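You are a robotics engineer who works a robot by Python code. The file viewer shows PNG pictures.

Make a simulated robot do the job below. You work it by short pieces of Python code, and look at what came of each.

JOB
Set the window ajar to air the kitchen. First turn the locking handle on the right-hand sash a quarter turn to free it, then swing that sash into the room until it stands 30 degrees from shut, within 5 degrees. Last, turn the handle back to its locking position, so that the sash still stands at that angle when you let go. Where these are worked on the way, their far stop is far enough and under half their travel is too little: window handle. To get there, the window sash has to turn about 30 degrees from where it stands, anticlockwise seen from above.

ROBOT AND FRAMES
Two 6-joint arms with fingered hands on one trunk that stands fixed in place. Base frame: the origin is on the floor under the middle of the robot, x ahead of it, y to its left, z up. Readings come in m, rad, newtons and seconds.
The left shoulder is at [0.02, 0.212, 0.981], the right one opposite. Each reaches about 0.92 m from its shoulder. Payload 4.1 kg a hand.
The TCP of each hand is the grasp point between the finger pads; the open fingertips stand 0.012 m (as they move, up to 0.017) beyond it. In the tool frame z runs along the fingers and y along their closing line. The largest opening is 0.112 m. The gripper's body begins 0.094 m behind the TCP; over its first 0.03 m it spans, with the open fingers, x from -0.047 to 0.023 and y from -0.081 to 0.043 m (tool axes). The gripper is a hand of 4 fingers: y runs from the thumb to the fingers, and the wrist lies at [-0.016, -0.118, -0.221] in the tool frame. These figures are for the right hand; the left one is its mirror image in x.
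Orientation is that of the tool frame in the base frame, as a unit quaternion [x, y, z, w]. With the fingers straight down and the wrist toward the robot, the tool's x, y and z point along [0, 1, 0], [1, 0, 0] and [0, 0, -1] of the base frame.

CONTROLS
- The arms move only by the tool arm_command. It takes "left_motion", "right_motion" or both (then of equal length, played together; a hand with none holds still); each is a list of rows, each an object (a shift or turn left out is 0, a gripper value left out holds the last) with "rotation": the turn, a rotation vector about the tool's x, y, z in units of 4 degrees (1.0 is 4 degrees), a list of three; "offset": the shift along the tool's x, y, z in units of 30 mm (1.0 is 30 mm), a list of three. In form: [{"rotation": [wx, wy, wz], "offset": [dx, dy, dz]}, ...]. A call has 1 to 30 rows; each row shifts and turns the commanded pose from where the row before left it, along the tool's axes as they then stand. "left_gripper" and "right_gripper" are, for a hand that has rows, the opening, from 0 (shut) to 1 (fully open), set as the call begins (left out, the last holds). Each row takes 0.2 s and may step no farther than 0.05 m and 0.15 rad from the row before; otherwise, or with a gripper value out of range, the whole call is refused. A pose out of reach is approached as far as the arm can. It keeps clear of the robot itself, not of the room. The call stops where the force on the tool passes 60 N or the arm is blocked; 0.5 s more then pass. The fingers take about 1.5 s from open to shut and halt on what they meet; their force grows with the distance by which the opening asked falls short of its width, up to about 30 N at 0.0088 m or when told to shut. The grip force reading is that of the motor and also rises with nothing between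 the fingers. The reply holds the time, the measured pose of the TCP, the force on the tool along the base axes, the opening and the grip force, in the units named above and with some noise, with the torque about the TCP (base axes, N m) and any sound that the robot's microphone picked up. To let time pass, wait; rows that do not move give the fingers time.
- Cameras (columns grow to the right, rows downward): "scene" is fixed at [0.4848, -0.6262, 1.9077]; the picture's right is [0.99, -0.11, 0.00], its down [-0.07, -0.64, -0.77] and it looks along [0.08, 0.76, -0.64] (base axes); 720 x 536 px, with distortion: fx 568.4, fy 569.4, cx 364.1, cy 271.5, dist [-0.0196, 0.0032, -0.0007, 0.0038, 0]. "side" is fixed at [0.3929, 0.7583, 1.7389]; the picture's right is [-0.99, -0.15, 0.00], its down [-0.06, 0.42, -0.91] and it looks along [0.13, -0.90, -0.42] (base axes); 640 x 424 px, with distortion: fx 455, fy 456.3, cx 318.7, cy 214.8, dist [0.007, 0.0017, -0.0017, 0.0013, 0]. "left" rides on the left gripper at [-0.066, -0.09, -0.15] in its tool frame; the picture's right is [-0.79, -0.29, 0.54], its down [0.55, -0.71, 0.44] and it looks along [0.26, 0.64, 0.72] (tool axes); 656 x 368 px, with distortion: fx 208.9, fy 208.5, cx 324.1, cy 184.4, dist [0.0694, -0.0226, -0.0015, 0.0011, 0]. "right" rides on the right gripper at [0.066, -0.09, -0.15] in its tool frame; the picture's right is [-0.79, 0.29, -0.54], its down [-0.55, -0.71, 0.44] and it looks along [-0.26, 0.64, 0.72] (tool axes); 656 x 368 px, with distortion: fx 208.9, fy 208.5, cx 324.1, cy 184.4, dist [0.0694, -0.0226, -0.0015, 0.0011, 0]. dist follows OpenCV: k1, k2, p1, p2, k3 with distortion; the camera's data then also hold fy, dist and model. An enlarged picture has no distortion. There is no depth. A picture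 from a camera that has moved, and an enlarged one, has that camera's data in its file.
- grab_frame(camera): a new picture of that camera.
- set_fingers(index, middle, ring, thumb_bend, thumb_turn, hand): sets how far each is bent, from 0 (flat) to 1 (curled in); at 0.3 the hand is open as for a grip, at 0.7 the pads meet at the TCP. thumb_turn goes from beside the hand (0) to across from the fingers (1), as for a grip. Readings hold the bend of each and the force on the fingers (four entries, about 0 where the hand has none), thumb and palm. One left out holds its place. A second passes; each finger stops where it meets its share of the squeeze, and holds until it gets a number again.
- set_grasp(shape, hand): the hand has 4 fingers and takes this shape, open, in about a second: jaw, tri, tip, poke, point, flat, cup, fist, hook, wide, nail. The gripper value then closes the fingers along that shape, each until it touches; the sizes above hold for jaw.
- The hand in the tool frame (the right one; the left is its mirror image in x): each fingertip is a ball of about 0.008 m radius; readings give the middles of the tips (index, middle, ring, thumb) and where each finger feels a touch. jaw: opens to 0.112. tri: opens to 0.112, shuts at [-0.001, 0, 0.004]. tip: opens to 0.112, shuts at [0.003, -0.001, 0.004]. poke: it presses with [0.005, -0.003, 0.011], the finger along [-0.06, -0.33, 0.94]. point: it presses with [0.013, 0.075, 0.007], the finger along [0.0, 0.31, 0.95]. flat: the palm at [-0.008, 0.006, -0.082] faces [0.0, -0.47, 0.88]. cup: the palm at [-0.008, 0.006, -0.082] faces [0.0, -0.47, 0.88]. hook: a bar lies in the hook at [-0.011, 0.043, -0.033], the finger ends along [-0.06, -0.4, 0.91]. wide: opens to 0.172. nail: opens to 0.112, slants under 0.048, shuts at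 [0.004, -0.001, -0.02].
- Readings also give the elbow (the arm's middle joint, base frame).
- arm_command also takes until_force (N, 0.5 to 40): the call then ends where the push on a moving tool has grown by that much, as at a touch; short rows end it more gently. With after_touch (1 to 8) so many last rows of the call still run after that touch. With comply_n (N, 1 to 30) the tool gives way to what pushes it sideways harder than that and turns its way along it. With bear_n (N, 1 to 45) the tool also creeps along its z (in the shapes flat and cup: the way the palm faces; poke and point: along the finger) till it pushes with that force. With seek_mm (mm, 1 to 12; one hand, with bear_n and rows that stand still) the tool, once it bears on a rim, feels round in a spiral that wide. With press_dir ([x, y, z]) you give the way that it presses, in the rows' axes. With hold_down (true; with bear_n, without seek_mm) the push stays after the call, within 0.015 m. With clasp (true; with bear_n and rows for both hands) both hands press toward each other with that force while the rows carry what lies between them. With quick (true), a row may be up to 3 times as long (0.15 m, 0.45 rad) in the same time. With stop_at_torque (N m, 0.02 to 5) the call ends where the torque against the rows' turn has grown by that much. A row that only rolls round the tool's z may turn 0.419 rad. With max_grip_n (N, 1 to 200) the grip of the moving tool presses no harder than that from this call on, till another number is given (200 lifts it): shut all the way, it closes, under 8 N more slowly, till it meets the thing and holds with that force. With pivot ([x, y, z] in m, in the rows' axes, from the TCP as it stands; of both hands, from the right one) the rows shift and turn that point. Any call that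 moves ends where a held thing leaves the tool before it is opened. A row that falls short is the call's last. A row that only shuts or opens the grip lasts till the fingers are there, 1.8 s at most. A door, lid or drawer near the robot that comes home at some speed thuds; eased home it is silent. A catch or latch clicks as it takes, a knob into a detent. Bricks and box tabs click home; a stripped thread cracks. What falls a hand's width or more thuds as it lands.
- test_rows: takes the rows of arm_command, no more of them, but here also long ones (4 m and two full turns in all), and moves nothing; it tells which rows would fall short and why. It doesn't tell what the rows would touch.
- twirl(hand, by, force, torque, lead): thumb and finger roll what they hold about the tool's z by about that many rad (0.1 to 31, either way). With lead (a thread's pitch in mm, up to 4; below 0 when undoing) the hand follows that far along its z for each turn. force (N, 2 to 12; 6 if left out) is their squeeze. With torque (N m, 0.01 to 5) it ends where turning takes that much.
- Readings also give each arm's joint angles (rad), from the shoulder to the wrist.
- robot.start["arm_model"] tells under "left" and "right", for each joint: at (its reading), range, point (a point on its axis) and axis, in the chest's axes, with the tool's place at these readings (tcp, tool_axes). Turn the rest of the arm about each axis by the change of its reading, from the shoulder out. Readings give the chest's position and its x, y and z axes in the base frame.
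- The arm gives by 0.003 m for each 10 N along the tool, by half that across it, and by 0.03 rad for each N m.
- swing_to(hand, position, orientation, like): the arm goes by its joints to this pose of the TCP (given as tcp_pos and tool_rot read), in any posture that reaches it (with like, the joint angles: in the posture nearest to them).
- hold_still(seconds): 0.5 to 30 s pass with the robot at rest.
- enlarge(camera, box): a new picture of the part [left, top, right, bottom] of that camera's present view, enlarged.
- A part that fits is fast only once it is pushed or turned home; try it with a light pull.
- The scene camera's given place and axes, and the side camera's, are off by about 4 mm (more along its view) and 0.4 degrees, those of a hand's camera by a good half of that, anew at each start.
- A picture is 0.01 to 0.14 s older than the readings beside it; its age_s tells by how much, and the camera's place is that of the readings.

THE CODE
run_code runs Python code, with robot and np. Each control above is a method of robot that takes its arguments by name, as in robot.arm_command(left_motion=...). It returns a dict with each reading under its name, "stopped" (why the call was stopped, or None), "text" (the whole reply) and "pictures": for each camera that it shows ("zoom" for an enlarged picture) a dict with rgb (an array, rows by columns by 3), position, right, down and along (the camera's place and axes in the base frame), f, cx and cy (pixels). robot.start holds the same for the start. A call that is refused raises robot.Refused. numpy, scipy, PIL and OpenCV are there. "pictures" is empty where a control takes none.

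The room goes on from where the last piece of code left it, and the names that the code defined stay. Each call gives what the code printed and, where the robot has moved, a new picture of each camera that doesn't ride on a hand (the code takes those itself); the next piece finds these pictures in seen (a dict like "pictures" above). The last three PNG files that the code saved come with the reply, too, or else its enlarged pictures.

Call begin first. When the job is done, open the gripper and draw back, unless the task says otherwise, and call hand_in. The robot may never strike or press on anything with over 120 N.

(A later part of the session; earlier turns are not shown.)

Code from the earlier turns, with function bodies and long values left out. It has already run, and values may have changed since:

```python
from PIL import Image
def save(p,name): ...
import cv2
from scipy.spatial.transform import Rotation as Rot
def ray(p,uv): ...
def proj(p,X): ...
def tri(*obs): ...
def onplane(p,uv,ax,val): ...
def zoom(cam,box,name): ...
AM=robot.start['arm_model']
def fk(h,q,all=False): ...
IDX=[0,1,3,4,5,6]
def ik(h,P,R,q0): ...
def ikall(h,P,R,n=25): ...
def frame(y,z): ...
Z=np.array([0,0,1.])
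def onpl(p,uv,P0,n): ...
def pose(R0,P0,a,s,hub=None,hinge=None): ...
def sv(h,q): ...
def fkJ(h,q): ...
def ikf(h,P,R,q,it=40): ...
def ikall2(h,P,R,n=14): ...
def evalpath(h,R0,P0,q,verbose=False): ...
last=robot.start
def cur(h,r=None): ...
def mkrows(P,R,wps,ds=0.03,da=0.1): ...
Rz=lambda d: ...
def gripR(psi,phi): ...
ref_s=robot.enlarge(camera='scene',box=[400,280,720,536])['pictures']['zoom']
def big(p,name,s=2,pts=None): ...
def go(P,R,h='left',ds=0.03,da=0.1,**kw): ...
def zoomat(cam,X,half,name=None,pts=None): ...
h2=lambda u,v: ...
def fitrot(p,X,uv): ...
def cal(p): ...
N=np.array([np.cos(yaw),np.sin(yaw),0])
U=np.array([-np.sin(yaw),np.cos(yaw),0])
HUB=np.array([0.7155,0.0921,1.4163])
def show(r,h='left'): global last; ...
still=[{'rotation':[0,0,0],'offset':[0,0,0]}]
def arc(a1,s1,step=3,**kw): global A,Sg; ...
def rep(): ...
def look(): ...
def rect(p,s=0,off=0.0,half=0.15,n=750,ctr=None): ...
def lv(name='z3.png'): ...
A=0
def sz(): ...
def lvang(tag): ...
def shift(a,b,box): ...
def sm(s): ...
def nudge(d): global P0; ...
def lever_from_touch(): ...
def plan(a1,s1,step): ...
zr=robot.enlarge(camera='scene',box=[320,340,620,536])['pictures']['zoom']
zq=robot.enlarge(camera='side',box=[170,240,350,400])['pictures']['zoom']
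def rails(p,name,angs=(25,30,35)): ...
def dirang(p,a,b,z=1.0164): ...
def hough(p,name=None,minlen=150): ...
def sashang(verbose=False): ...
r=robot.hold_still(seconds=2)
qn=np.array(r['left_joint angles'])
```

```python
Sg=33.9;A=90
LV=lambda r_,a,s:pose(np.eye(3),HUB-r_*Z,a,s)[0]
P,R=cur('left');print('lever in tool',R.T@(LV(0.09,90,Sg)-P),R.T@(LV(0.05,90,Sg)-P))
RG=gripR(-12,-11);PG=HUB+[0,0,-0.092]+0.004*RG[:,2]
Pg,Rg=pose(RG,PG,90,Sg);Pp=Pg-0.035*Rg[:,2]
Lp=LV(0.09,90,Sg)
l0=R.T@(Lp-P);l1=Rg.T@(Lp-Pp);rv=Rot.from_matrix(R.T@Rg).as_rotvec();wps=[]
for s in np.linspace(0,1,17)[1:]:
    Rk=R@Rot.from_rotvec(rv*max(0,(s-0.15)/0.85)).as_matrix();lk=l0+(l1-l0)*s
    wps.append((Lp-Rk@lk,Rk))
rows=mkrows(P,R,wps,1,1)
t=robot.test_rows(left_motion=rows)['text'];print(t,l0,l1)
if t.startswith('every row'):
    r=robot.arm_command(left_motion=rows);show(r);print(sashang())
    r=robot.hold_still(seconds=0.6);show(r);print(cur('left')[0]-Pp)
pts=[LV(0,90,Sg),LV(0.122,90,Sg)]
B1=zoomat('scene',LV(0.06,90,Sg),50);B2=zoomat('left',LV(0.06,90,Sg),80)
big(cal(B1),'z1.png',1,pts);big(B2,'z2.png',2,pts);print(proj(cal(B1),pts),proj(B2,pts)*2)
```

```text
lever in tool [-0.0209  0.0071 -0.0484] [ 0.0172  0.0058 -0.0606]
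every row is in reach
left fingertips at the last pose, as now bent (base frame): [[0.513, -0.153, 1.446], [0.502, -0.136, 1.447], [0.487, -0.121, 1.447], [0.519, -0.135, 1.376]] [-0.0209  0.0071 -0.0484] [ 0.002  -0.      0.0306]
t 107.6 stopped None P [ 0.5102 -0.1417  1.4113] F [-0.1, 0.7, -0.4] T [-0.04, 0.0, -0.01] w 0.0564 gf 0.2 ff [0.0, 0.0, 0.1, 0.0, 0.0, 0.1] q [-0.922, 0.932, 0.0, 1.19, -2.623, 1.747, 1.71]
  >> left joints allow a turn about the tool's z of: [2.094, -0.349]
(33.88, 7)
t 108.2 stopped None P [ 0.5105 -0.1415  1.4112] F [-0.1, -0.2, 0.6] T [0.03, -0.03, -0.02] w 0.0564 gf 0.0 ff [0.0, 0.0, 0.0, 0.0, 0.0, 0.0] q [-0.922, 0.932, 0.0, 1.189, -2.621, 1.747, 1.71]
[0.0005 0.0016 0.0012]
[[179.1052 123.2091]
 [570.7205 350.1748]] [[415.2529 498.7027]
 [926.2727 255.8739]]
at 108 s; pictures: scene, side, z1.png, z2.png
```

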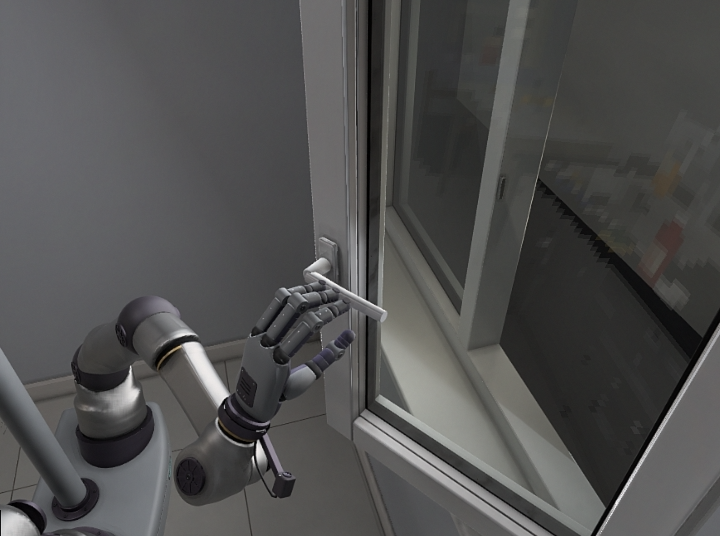

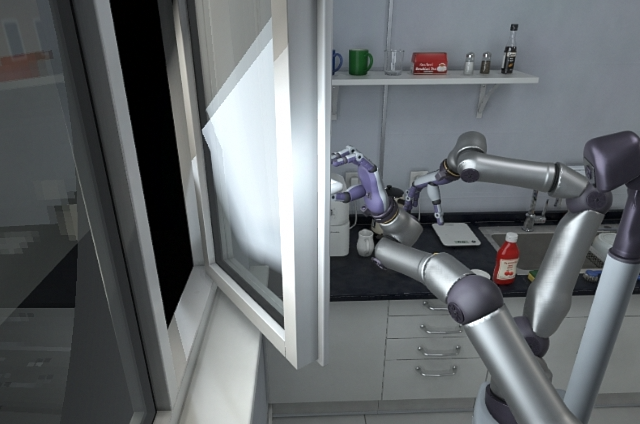

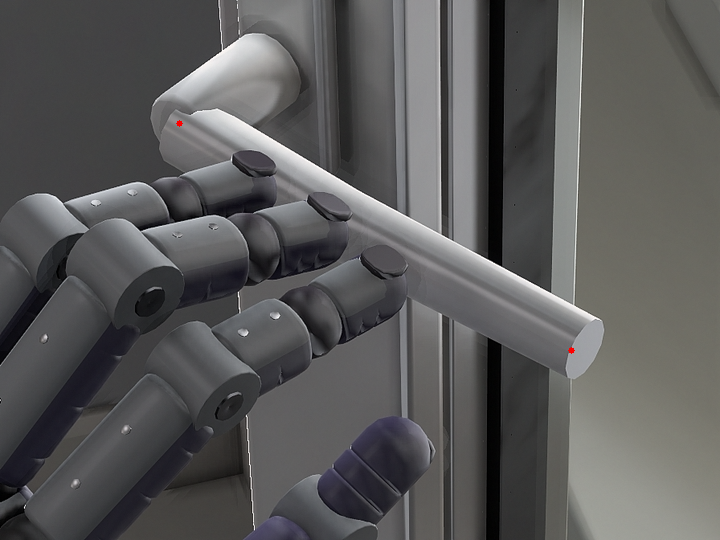

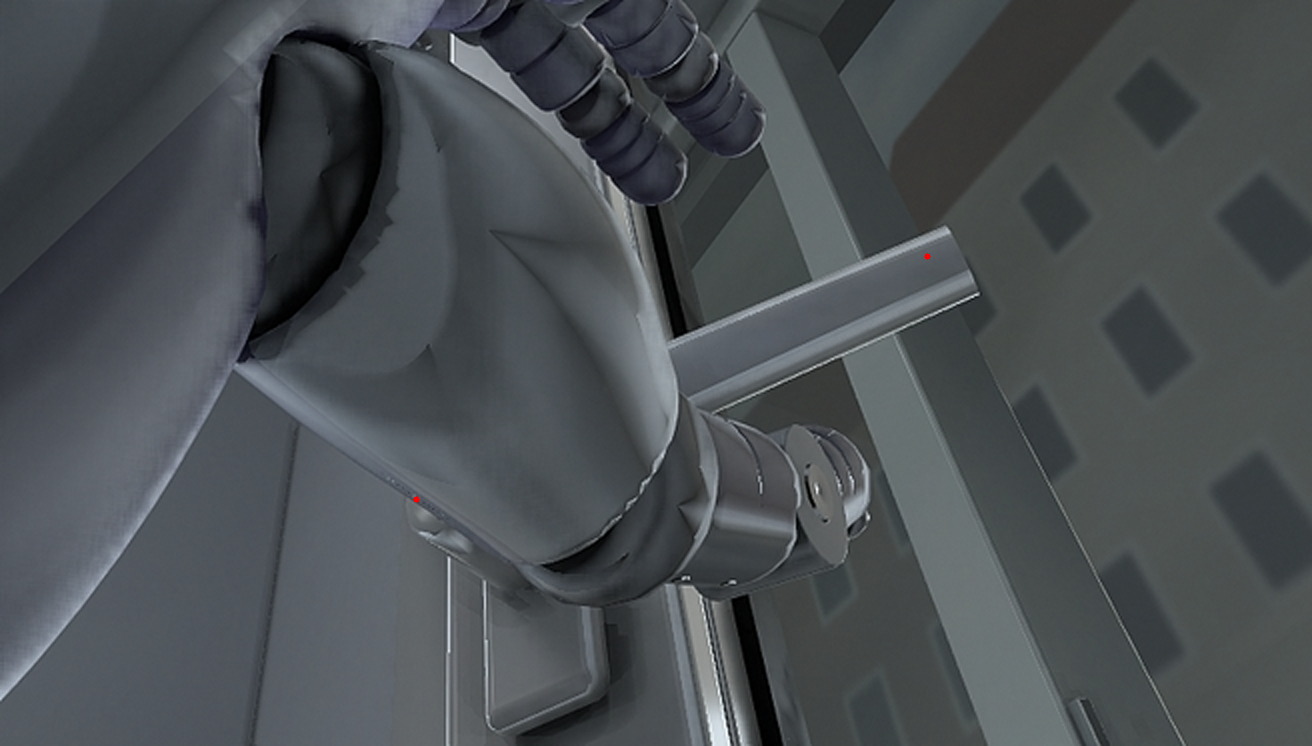

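```python
X,e=tri((cal(B1),(585,348)),(B2,h2(962,260)));d=Rz(Sg).T@(X-LV(0.122,90,Sg));print(e,'end off n,U,z',d@N,d@U,d[2])
RG=gripR(-12,-11);PG=HUB+[0,0,-0.095]+0.006*RG[:,2]+0.001*N
Pg,Rg=pose(RG,PG,90,Sg)
print(robot.test_rows(left_motion=mkrows(*cur('left'),[(Pg,Rg)]+[pose(RG,PG,90,s) for s in (32,30)]+[pose(RG,PG,a,30) for a in range(80,-11,-10)],1,1))['text'])
go(Pg,Rg,ds=0.005,left_gripper=0.4);print(cur('left')[0]-Pg,sashang())
P0,R0=PG.copy(),RG.copy();A=90
r=robot.arm_command(left_motion=still*8,left_gripper=0.0,max_grip_n=200);show(r);rep();print(sashang(),r['left_fingertips'])
look();
```

```text
[0.0022, 0.0022] end off n,U,z 0.0031900660811607063 -0.00400551763636685 -0.0009580790017658102
every row is in reach
left fingertips at the last pose, as now bent (base frame): [[0.507, -0.049, 1.306], [0.513, -0.051, 1.325], [0.515, -0.053, 1.346], [0.476, 0.013, 1.327]]
t 110.3 stopped None P [ 0.5428 -0.1261  1.4182] F [-0.7, 0.7, 0.2] T [0.0, -0.02, 0.02] w 0.0467 gf 0.1 ff [0.0, 0.1, 0.0, 0.0, 0.0, 0.1] q [-0.866, 0.953, 0.0, 1.103, -2.646, 1.674, 1.714]
  >> left joints allow a turn about the tool's z of: [2.094, -0.349]
[-0.0004 -0.0013  0.0007] (33.88, 7)
t 113.6 stopped stopped in row 5 (left hand): the held thing left the tool; the commanded pose is now the measured one P [ 0.5425 -0.1264  1.4182] F [-0.8, -0.8, 0.1] T [-0.01, 0.03, -0.01] w 0.0002 gf 0.1 ff [0.0, 0.1, 0.1, 0.1, 0.0, 0.1] q [-0.866, 0.953, 0.0, 1.103, -2.646, 1.674, 1.714]
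  >> left joints allow a turn about the tool's z of: [2.094, -0.349]
  >> stopped in row 5 (left hand): the held thing left the tool; the commanded pose is now the measured one
   A 90 S 33.9 err(n,rad,tan) mm [-1.6  0.7  0.7] rot [-0.2 -0.3  0.1] F [-1.1  0.   0.1] T [ 0.01 -0.03 -0.01] 
   touch None
(40.27, 8) [[-0.0072, 0.0098, 0.0042], [0.0109, 0.0058, 0.0043], [0.029, 0.0063, -0.0008], [-0.0002, -0.005, 0.0037]]
at 114 s; pictures: scene, side, z1.png, z2.png, z3.png
```

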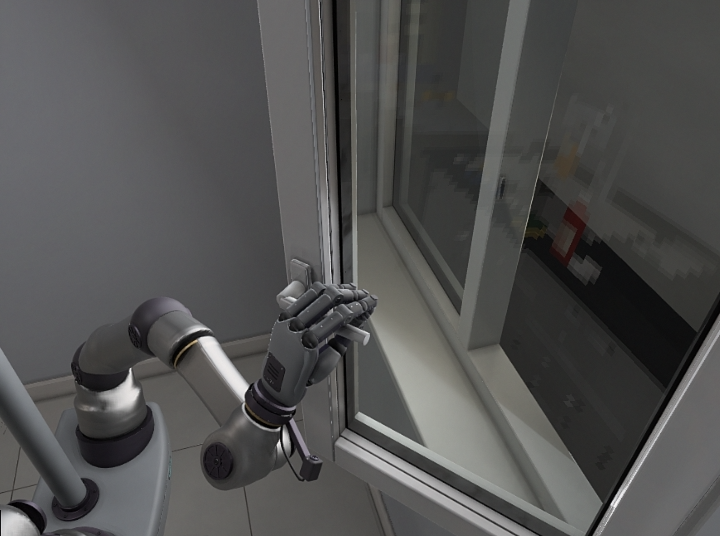

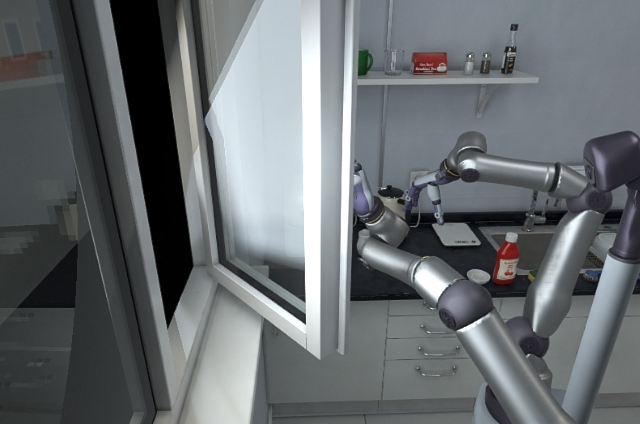

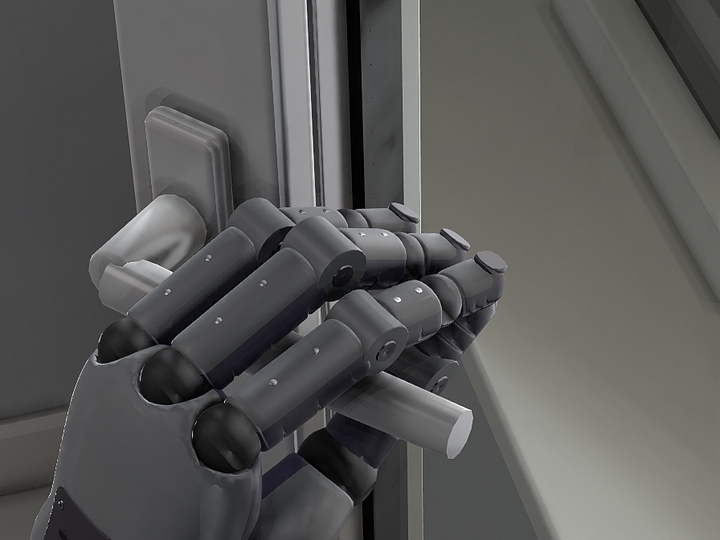

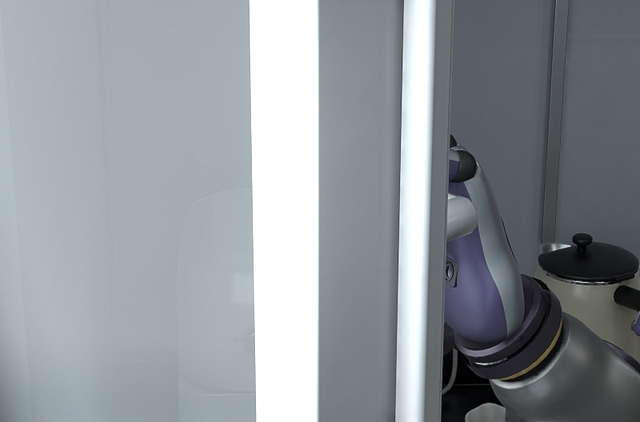

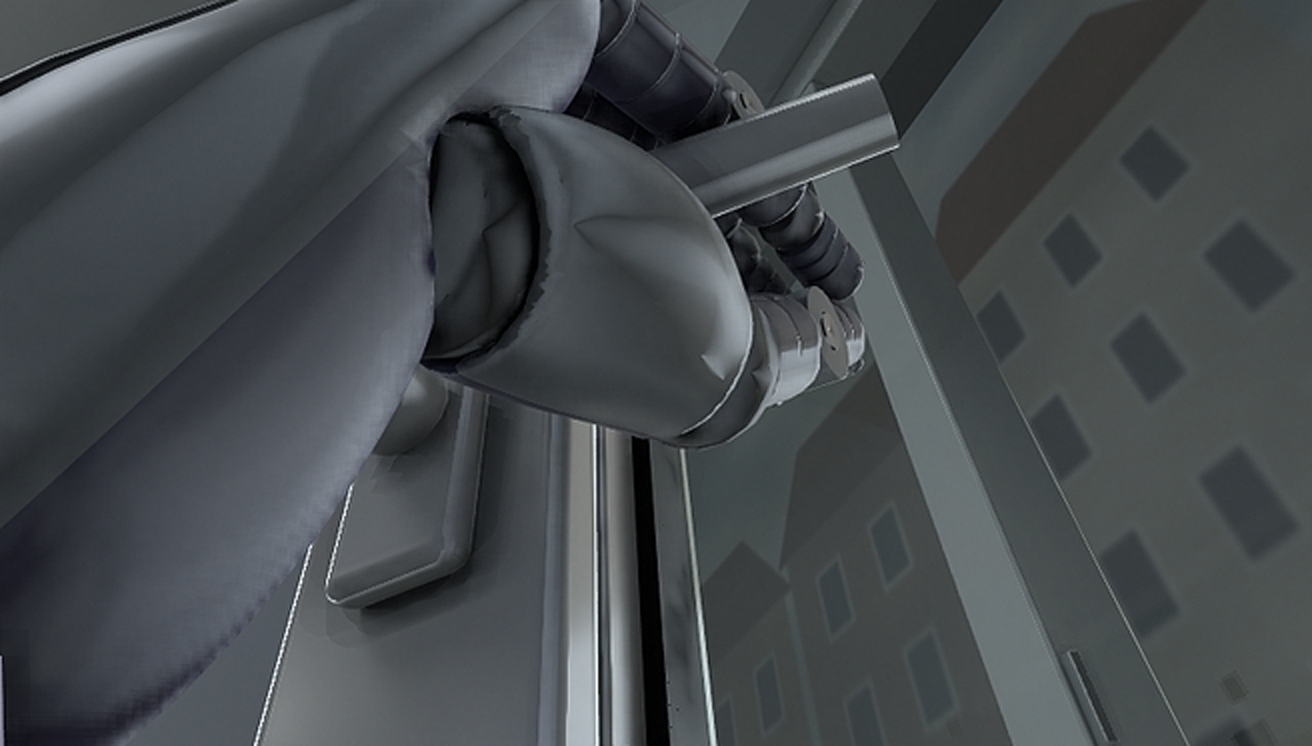

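```python
r=robot.arm_command(left_motion=still*5,left_gripper=0.45);show(r);Sg=sashang()[0];print(Sg)
P,R=cur('left');print('lever in tool',R.T@(LV(0.09,90,Sg)-P),R.T@(LV(0.05,90,Sg)-P))
print('right arm',fk('right',r['right_joint angles'],True)[2][3:])
Pn=P-0.10*R[:,2]
q=ikf('left',Pn,R,r['left_joint angles'])[0];print(q,fk('left',q,True)[2][3:], 'cam',Pn+R@[-0.066,-0.09,-0.15])
print(robot.test_rows(left_motion=mkrows(P,R,[(Pn,R)],0.01))['text'])
```

```text
t 115.6 stopped None P [ 0.5425 -0.1263  1.4182] F [-0.4, -0.8, 0.9] T [-0.01, -0.02, 0.0] w 0.0484 gf 0.0 ff [0.0, 0.0, 0.0, 0.0, 0.0, 0.0] q [-0.866, 0.953, 0.0, 1.103, -2.646, 1.674, 1.714]
  >> left joints allow a turn about the tool's z of: [2.094, -0.349]
40.29
lever in tool [-0.0095  0.0082 -0.0482] [ 0.0287  0.0092 -0.0599]
right arm [[-0.095  -0.3293  1.316 ]
 [-0.0097 -0.3486  1.3581]
 [ 0.173  -0.4197  1.4016]
 [ 0.2028 -0.4494  1.3457]]
[-1.0235  0.9762  0.      1.1916 -2.5739  1.8394  1.6541] [[ 0.1911  0.0094  1.2438]
 [ 0.2403 -0.0736  1.2524]
 [ 0.2872 -0.2685  1.2388]
 [ 0.327  -0.2443  1.2914]] cam [ 0.3873 -0.3028  1.2778]
every row is in reach
left fingertips at the last pose, as now bent (base frame): [[0.463, -0.19, 1.429], [0.453, -0.173, 1.43], [0.438, -0.159, 1.431], [0.468, -0.174, 1.364]]
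at 116 s; pictures: scene, side, 244_zoom.png
```

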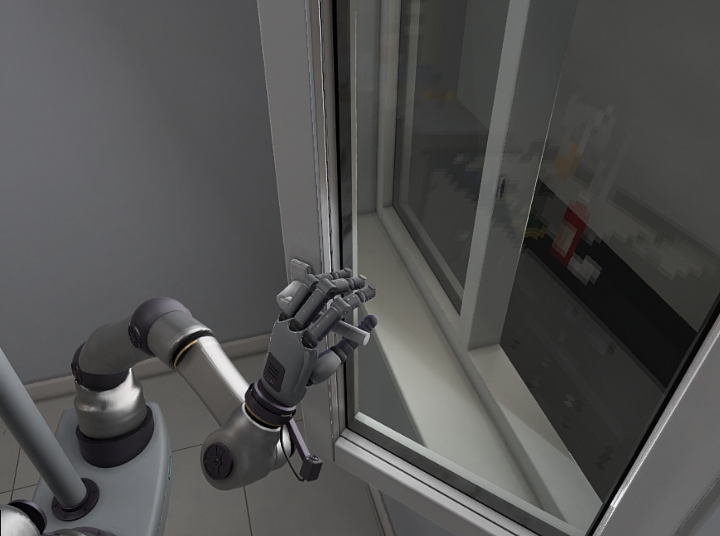

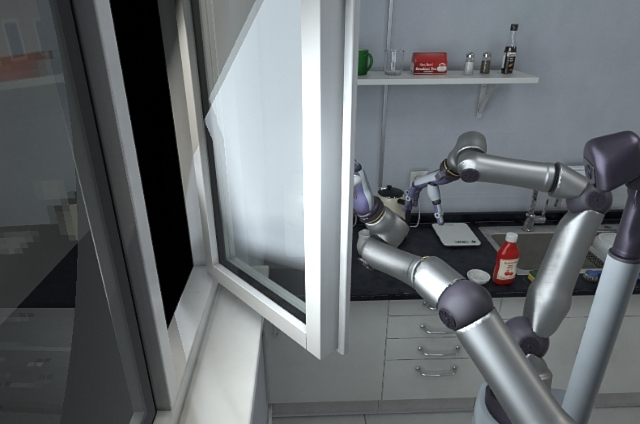

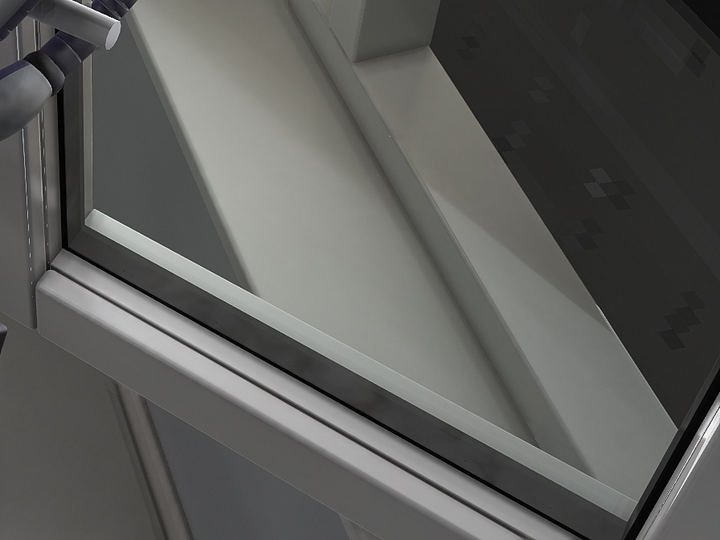

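```python
P,R=cur('left')
go(P+0.008*R[:,1]-0.02*R[:,2],R,ds=0.008)
go(P+0.008*R[:,1]-0.13*R[:,2]+0.0*Z,R,ds=0.015);print(sashang())
def toolview(cam='scene',x=-0.01,h='left'):
    P,R=cur(h);z=cal(zoomat(cam,P+R@[0,0.01,-0.045],75))
    zz,yy=np.meshgrid(np.arange(-0.13,0.03,0.0004),np.arange(0.10,-0.08,-0.0004))
    X=P+np.stack([np.full_like(zz,x),yy,zz],-1)@R.T
    uv=proj(z,X.reshape(-1,3)).reshape(*zz.shape,2).astype(np.float32)
    im=cv2.remap(z['rgb'],uv[...,0],uv[...,1],cv2.INTER_LINEAR);im=np.clip(im*1.6,0,255).astype(np.uint8)
    for zc in np.arange(-0.12,0.021,0.02):
        for yc in np.arange(-0.06,0.081,0.02):
            cv2.circle(im,(int(round((zc+0.13)/0.0004)),int(round((0.10-yc)/0.0004))),3 if abs(zc)<1e-6 and abs(yc)<1e-6 else 1,(255,255,0),-1)
    t=last[h+'_fingertips'][0];cv2.circle(im,(int((t[2]+0.13)/0.0004),int((0.10-t[1])/0.0004)),3,(255,0,0),-1)
    return im
r=robot.set_grasp(shape='hook',hand='left');show(r);print(r['left_fingertips'],r['left_bend']);ims=[toolview()]
for g in (0.6,0.3,0.15,0.0):
    r=robot.arm_command(left_motion=still*5,left_gripper=g);last=r;print(g,r['left_fingertips'],r['left_bend'],r['left_grip_width'],r['left_finger forces']);ims.append(toolview())
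Image.fromarray(np.vstack([np.hstack(ims[:3]),np.hstack(ims[3:]+[ims[0]*0])])).save('z1.png')
zoomat('left',cur('left')[0],130,'z2.png');print(sashang())
```

```text
t 116.6 stopped None P [ 0.523  -0.1382  1.4189] F [0.0, -0.4, 0.2] T [0.0, 0.03, 0.01] w 0.0486 gf 0.0 ff [0.0, 0.0, 0.0, 0.0, 0.0, 0.1] q [-0.904, 0.949, 0.0, 1.115, -2.632, 1.696, 1.689]
  >> left joints allow a turn about the tool's z of: [2.094, -0.349]
t 118.6 stopped None P [ 0.4355 -0.1969  1.4038] F [0.0, 0.2, 0.6] T [-0.02, 0.02, 0.01] w 0.0486 gf 0.0 ff [0.1, 0.0, 0.1, 0.0, 0.0, 0.1] q [-1.073, 0.993, 0.0, 1.161, -2.56, 1.848, 1.609]
  >> left joints allow a turn about the tool's z of: [2.094, -0.349]
(40.27, 8)
t 120.2 stopped None P [ 0.4359 -0.1972  1.4036] F [0.5, 0.1, -0.4] T [0.03, -0.02, 0.03] w 0.0399 gf 0.0 ff [0.0, 0.0, 0.0, 0.0, 0.0, 0.0] q [-1.073, 0.995, 0.0, 1.157, -2.56, 1.848, 1.609]
[[-0.0109, 0.0494, -0.0075], [0.0106, 0.0562, 0.0013], [0.0333, 0.0478, -0.0049], [-0.0542, 0.0537, -0.0463]] [0.43, 0.36, 0.42, 0.77, 0.15]
0.6 [[-0.0078, 0.0184, -0.0153], [0.0105, 0.0197, -0.0082], [0.0293, 0.0141, -0.0149], [-0.0542, 0.0537, -0.0463]] [0.72, 0.67, 0.71, 0.76, 0.13] 0.0238 [0.0, 0.0, 0.0, 0.0, 0.0, 0.0]
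0.3 [[-0.0075, 0.0027, -0.0269], [0.011, 0.0031, -0.0209], [0.0292, -0.0009, -0.0268], [-0.0543, 0.0529, -0.0463]] [0.82, 0.79, 0.8, 0.76, 0.13] 0.0121 [0.0, 0.1, 0.0, 0.0, 0.1, 0.0]
0.15 [[-0.0064, -0.0054, -0.0347], [0.0108, -0.0074, -0.0314], [0.0282, -0.0101, -0.036], [-0.0543, 0.0529, -0.0463]] [0.88, 0.86, 0.87, 0.76, 0.14] 0.0061 [0.0, 0.0, 0.0, 0.1, 0.1, 0.0]
0.0 [[-0.0068, -0.0163, -0.055], [0.0109, -0.019, -0.0532], [0.028, -0.0189, -0.055], [-0.0426, 0.0584, -0.0484]] [1.0, 1.0, 0.98, 0.82, 0.13] 0.0 [0.0, 0.0, 0.1, 0.0, 0.0, 0.0]
(40.28, 9)
at 128 s; pictures: scene, side, z1.png, z2.png
```

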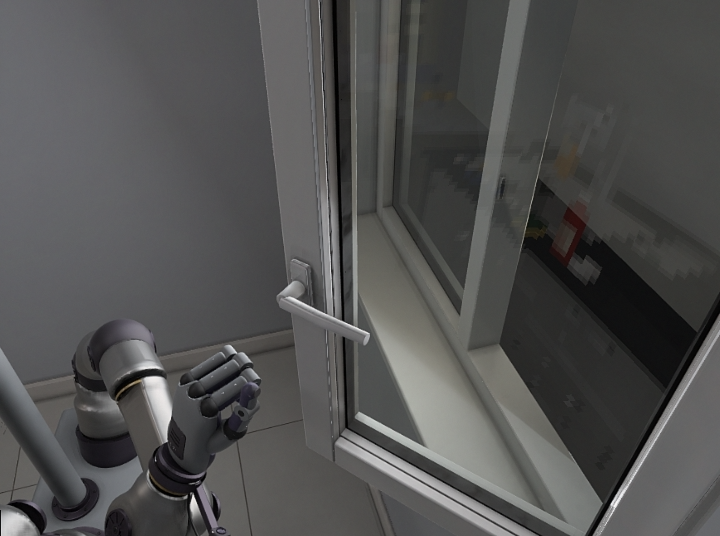

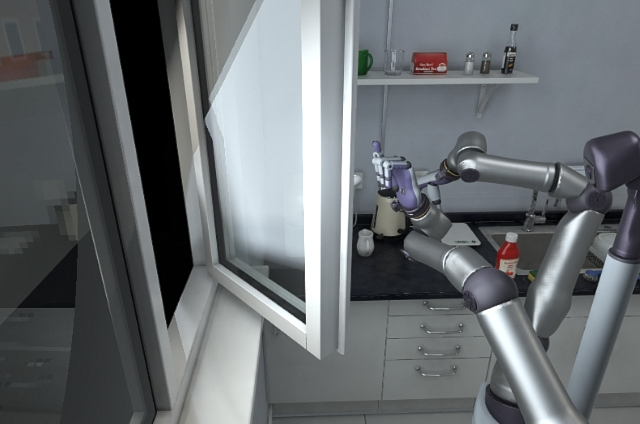

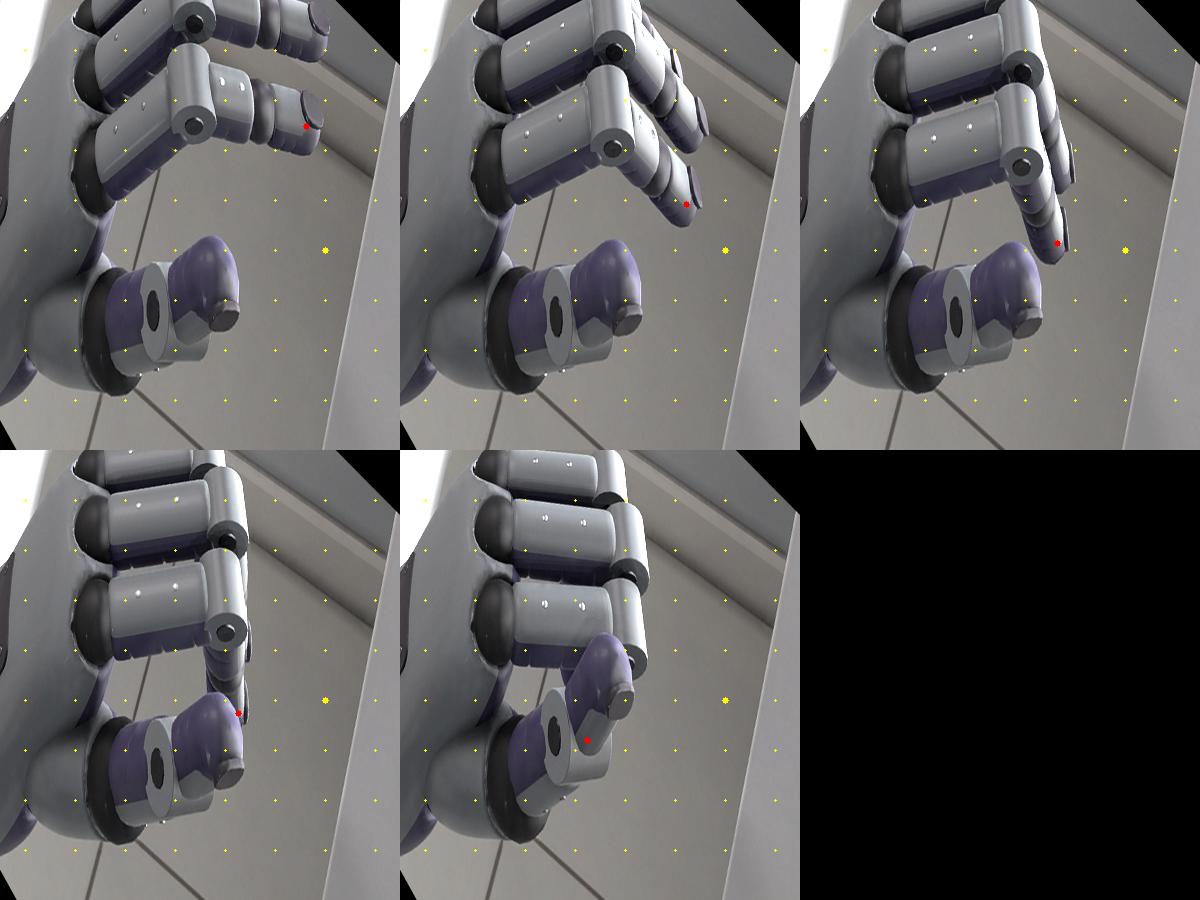

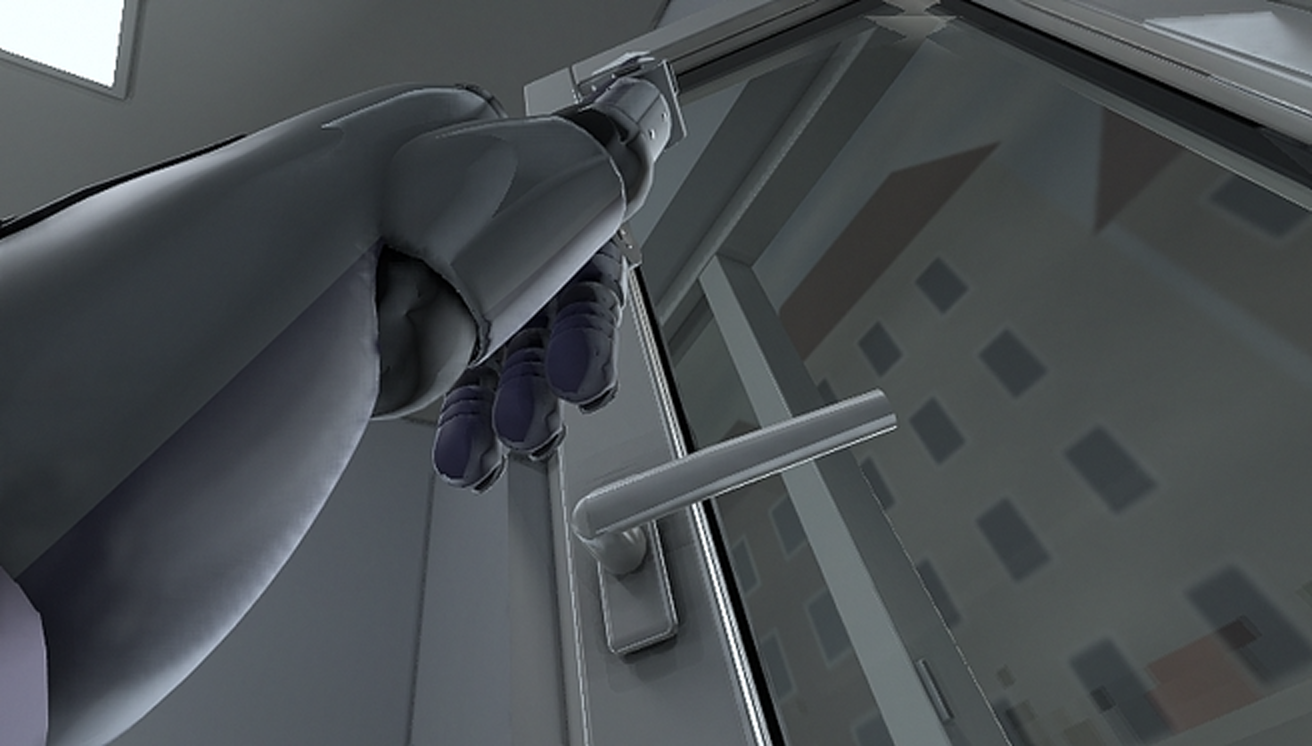

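```python
qn=np.array(last['left_joint angles'])
def hookgrip(psi,phi,l=(0,0.017,-0.057),r_=0.096):
    R_=gripR(psi,phi);return HUB+0.002*N-r_*Z-R_@np.array(l),R_
for psi in (-8,-14,-20):
  for phi in (-10,-6,-2):
    P_,R_=hookgrip(psi,phi)
    q=qn.copy();ms=9;mm=9;me=0;rg=np.array(AM['left']['range']);qs=[]
    for a,s in [(90,41),(90,37),(90,33),(90,28)]+[(a,30) for a in range(85,-11,-5)]:
        q,e,sv_=ikf('left',*pose(R_,P_,a,s),q,80);me=max(me,e);ms=min(ms,sv_);mm=min(mm,np.minimum(q-rg[:,0],rg[:,1]-q)[IDX].min());qs.append(q)
    print(psi,phi,'err %.3f sv %.3f margin %.2f'%(me,ms,mm),qs[0].round(2),qs[3].round(2),qs[-1].round(2))
pts=[LV(0,90,40.28),LV(0.122,90,40.28)]
B1=zoomat('scene',LV(0.06,90,40.28),50);B2=zoomat('left',LV(0.06,90,40.28),60)
big(cal(B1),'z1.png',1,pts);big(B2,'z2.png',2,pts)
```

```text
-8 -10 err 0.000 sv 0.042 margin 0.20 [-0.88  1.14  0.    0.74 -2.57  1.63  1.53] [-0.72  0.9   0.    1.12 -2.66  1.51  1.89] [-0.91  0.28  0.    1.75 -1.58  0.9  -0.02]
-8 -6 err 0.000 sv 0.018 margin 0.22 [-0.88  1.24  0.    0.51 -2.58  1.58  1.42] [-0.73  0.94  0.    1.04 -2.64  1.54  1.82] [-0.89  0.27  0.    1.79 -1.69  0.88  0.04]
-8 -2 err 0.009 sv 0.018 margin 0.24 [-0.88  1.28  0.    0.44 -2.6   1.6   1.36] [-0.73  0.99  0.    0.96 -2.63  1.57  1.76] [-0.88  0.26  0.    1.84 -1.8   0.88  0.09]
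-14 -10 err 0.000 sv 0.054 margin 0.08 [-0.84  1.1   0.    0.83 -2.69  1.64  1.56] [-0.68  0.91  0.    1.11 -2.78  1.52  1.91] [-0.88  0.24  0.    1.77 -1.56  0.76 -0.07]
-14 -6 err 0.000 sv 0.038 margin 0.10 [-0.84  1.17  0.    0.68 -2.69  1.63  1.48] [-0.69  0.95  0.    1.04 -2.76  1.55  1.85] [-0.86  0.23  0.    1.82 -1.69  0.75  0.01]
-14 -2 err 0.000 sv 0.004 margin 0.10 [-0.84  1.32  0.    0.35 -2.7   1.52  1.37] [-0.7   1.    0.    0.96 -2.74  1.58  1.79] [-0.84  0.22  0.    1.86 -1.83  0.74  0.08]
-20 -10 err 0.019 sv 0.056 margin 0.00 [-0.81  1.08  0.    0.88 -2.8   1.64  1.58] [-0.64  0.92  0.    1.09 -2.86  1.53  1.93] [-0.84  0.21  0.    1.78 -1.52  0.63 -0.14]
-20 -6 err 0.016 sv 0.049 margin 0.00 [-0.81  1.14  0.    0.76 -2.8   1.64  1.52] [-0.65  0.96  0.    1.02 -2.86  1.56  1.87] [-0.82  0.2   0.    1.83 -1.68  0.6  -0.03]
-20 -2 err 0.014 sv 0.030 margin 0.00 [-0.81  1.22  0.    0.58 -2.81  1.61  1.45] [-0.66  1.01  0.    0.94 -2.86  1.58  1.81] [-0.79  0.19  0.    1.87 -1.85  0.59  0.07]
at 128 s; pictures: z1.png, z2.png
```

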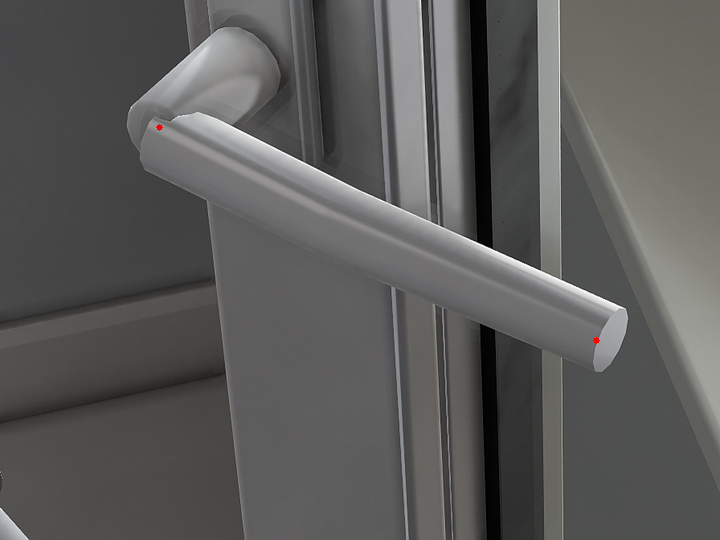

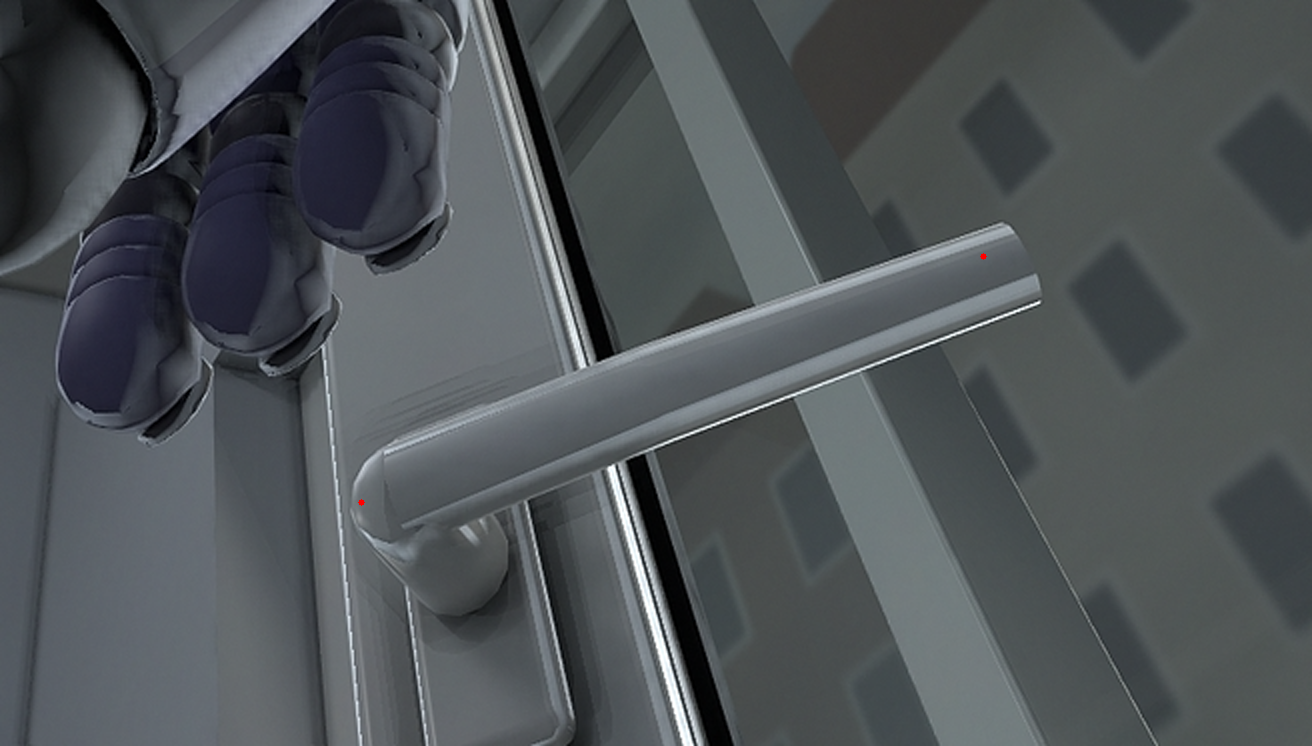

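```python
HUB_shut=HUB.copy();HUB=HUB-0.0035*U
P0,R0=hookgrip(-11,-7,l=(0,0.016,-0.019),r_=0.09);A=90
go(*pose(R0,P0,90,43.5),ds=0.012,da=0.04,left_gripper=0.15);Sg=43.5;rep();print(sashang())
for s in (39,35,32):
    r=arc(90,s,step=0.4);sa=sashang();print('   sash',sa)
    if r['stopped'] or np.linalg.norm(r['left_force'])>10: break
look();
```

```text
t 129.8 stopped None P [ 0.5111 -0.1659  1.4024] F [0.1, -0.5, 0.7] T [-0.03, 0.01, 0.0] w 0.0061 gf 0.0 ff [0.0, 0.1, 0.1, 0.0, 0.0, 0.1] q [-0.946, 1.344, 0.0, 0.368, -2.62, 1.574, 1.321]
  >> left hand out of reach, approached as far as the arm can: row 8 (row 8: the arm is stretched; short by 0.003 m and 0.0 rad)
  >> left joints allow a turn about the tool's z of: [0.0, 0.0]
   A 90 S 43.5 err(n,rad,tan) mm [-2.4 -1.4 -1.8] rot [-0.1 -0.2 -0.3] F [-0.3  0.4  0.7] T [-0.01 -0.03 -0.  ] 
   touch None
(40.27, 8)
t 132.6 stopped None P [ 0.5284 -0.139   1.403 ] F [-0.4, -0.6, 0.1] T [0.01, -0.01, 0.0] w 0.0062 gf 0.0 ff [0.0, 1.2, 0.0, 0.0, 0.0, 0.0] q [-0.901, 1.103, 0.0, 0.869, -2.62, 1.728, 1.546]
  >> left joints allow a turn about the tool's z of: [1.92, -0.175]
   A 90 S 39 err(n,rad,tan) mm [-1.9 -3.1 -1.2] rot [-0.1  0.1 -0.3] F [-0.7  0.1  0.1] T [-0.    0.01  0.  ] 
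   touch [None, [0.0117, 0.018, -0.024], None, None]
   sash (38.65, 9)
t 135.0 stopped None P [ 0.5472 -0.1192  1.4028] F [-0.9, -0.2, -0.4] T [-0.01, -0.05, 0.0] w 0.0061 gf 0.0 ff [0.0, 1.1, 0.0, 0.0, 0.0, 0.0] q [-0.853, 1.012, 0.0, 1.035, -2.632, 1.724, 1.67]
  >> left joints allow a turn about the tool's z of: [2.094, -0.349]
   A 90 S 35 err(n,rad,tan) mm [-2.4 -1.3 -1.4] rot [-0.1  0.2 -0.3] F [-0.8 -0.5 -0.4] T [-0.04  0.03  0.  ] 
   touch [None, [0.0117, 0.0195, -0.0245], None, None]
   sash (34.76, 7)
t 137.0 stopped None P [ 0.5622 -0.1049  1.4017] F [-0.8, -1.4, 0.0] T [0.0, 0.0, 0.06] w 0.0061 gf 0.2 ff [0.0, 1.2, 0.1, 0.0, 0.0, 0.0] q [-0.819, 0.958, 0.0, 1.117, -2.646, 1.702, 1.751]
  >> left joints allow a turn about the tool's z of: [2.094, -0.349]
   A 90 S 32 err(n,rad,tan) mm [-2.5 -0.2 -2.5] rot [-0.2  0.2 -0. ] F [-1.5  0.5  0. ] T [ 0.   -0.    0.06] 
   touch [None, [0.0118, 0.0177, -0.0241], None, None]
   sash (31.75, 8)
at 137 s; pictures: scene, side, z1.png, z2.png, z3.png
```

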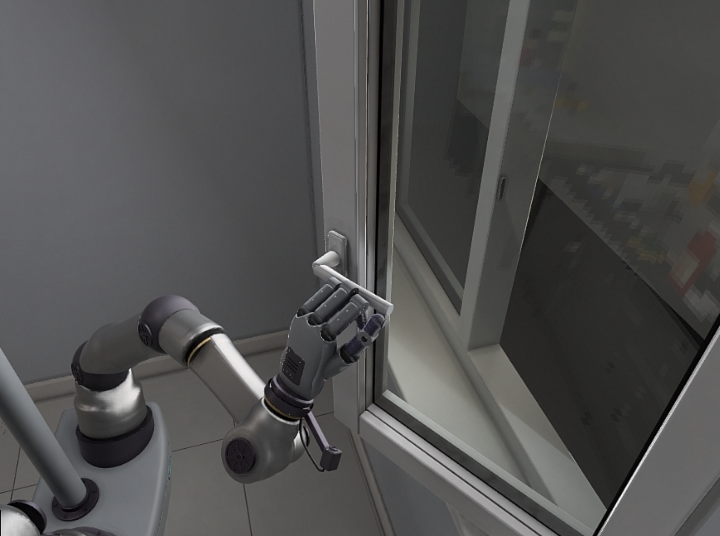

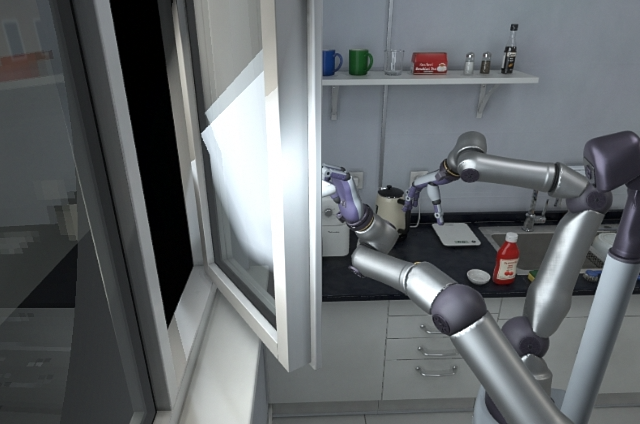

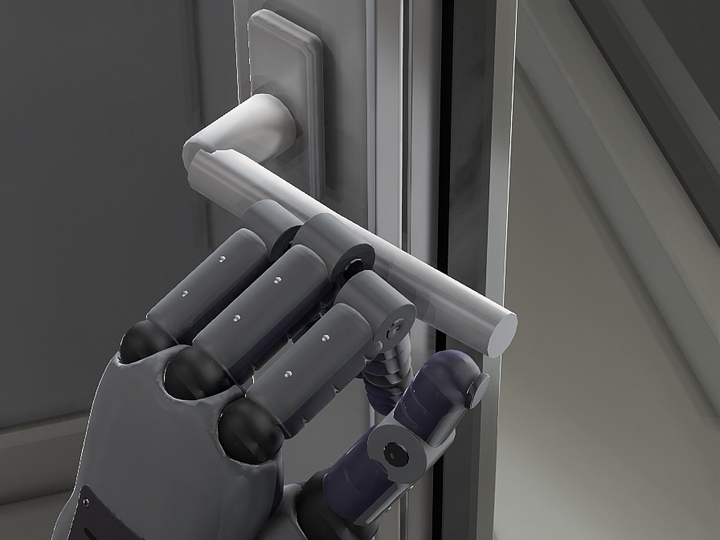

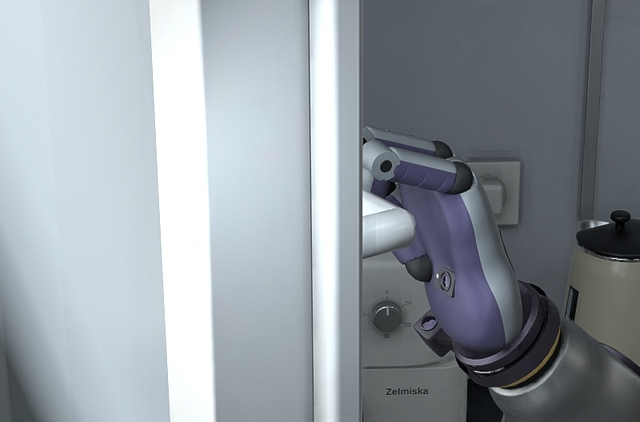

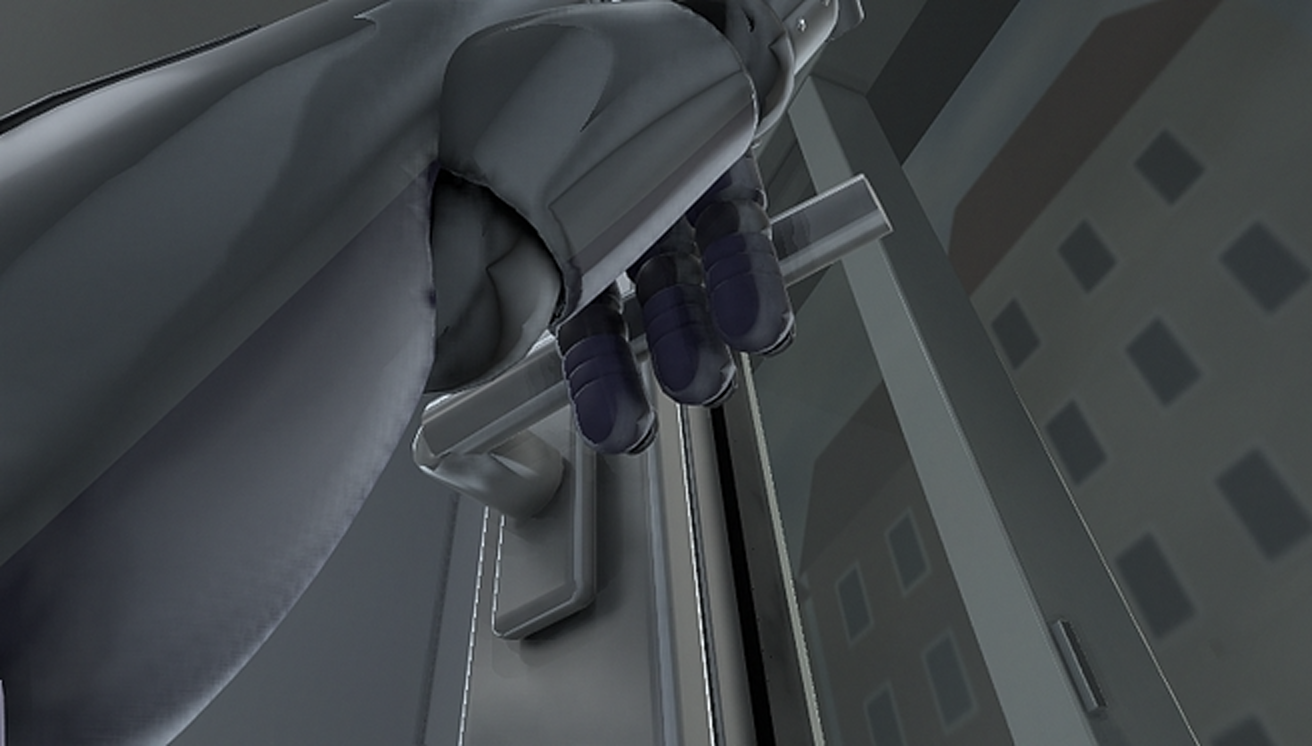

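```python
r=arc(90,29.7,step=0.3);Sg=sashang()[0];print('   sash',Sg)
P,R=cur('left')
go(P-0.04*R[:,2],R,ds=0.01)
r=robot.arm_command(left_motion=still*6,left_gripper=0.95);show(r)
Pq,Rq=hookgrip(-11,-6,l=(0,0.010,-0.055),r_=0.095)
Pt,Rt=pose(Rq,Pq,90,Sg)
P,R=cur('left')
rows=mkrows(P,R,[(Pt-0.065*Rt[:,2],Rt),(Pt,Rt)],0.005,0.03)
t=robot.test_rows(left_motion=rows)['text'];print(len(rows),t)
if t.startswith('every'):
    r=robot.arm_command(left_motion=rows);show(r);print(cur('left')[0]-Pt,sashang(),r.get('left_touch'))
P,R=cur('left');print('lever in tool',R.T@(LV(0.095,90,Sg)-P))
P0,R0=Pq,Rq
look();
```

```text
t 139.0 stopped None P [ 0.5726 -0.0937  1.4031] F [-0.7, -0.3, -0.4] T [0.01, 0.01, 0.01] w 0.0062 gf 0.2 ff [0.0, 0.5, 0.1, 0.1, 0.1, 0.0] q [-0.791, 0.923, 0.0, 1.166, -2.669, 1.677, 1.81]
  >> left joints allow a turn about the tool's z of: [2.094, -0.524]
   A 90 S 29.7 err(n,rad,tan) mm [-3.2 -1.  -1.1] rot [-0.3  0.5 -0.2] F [-0.7 -0.2 -0.4] T [ 0.01 -0.    0.01] 
   touch [None, [0.0117, 0.0175, -0.0241], None, None]
   sash 29.62
t 140.2 stopped None P [ 0.5409 -0.1155  1.3974] F [-0.5, -0.8, 0.1] T [-0.03, -0.01, 0.02] w 0.0061 gf 0.0 ff [0.0, 0.0, 0.0, 0.0, 0.1, 0.0] q [-0.852, 0.92, 0.0, 1.229, -2.639, 1.754, 1.791]
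  >> left joints allow a turn about the tool's z of: [2.269, -0.524]
t 142.1 stopped None P [ 0.5409 -0.1152  1.3976] F [0.0, 0.8, 0.1] T [0.01, -0.02, 0.0] w 0.038 gf 0.0 ff [0.0, 0.0, 0.0, 0.1, 0.0, 0.0] q [-0.852, 0.92, 0.0, 1.229, -2.639, 1.754, 1.791]
  >> left joints allow a turn about the tool's z of: [2.269, -0.524]
17 every row is in reach
left fingertips at the last pose, as now bent (base frame): [[0.6, -0.094, 1.454], [0.593, -0.073, 1.46], [0.578, -0.058, 1.453], [0.592, -0.153, 1.457]]
t 145.8 stopped None P [ 0.6059 -0.0763  1.4133] F [1.1, 0.5, -1.1] T [-0.02, 0.01, -0.01] w 0.038 gf 0.1 ff [0.0, 0.0, 0.1, 0.0, 0.0, 0.1] q [-0.74, 0.967, 0.0, 1.009, -2.681, 1.564, 1.784]
  >> left joints allow a turn about the tool's z of: [1.92, -0.349]
[-0.0017  0.0003 -0.0036] (29.61, 8) None
lever in tool [-0.0014  0.0136 -0.0551]
at 146 s; pictures: scene, side, z1.png, z2.png, z3.png
```

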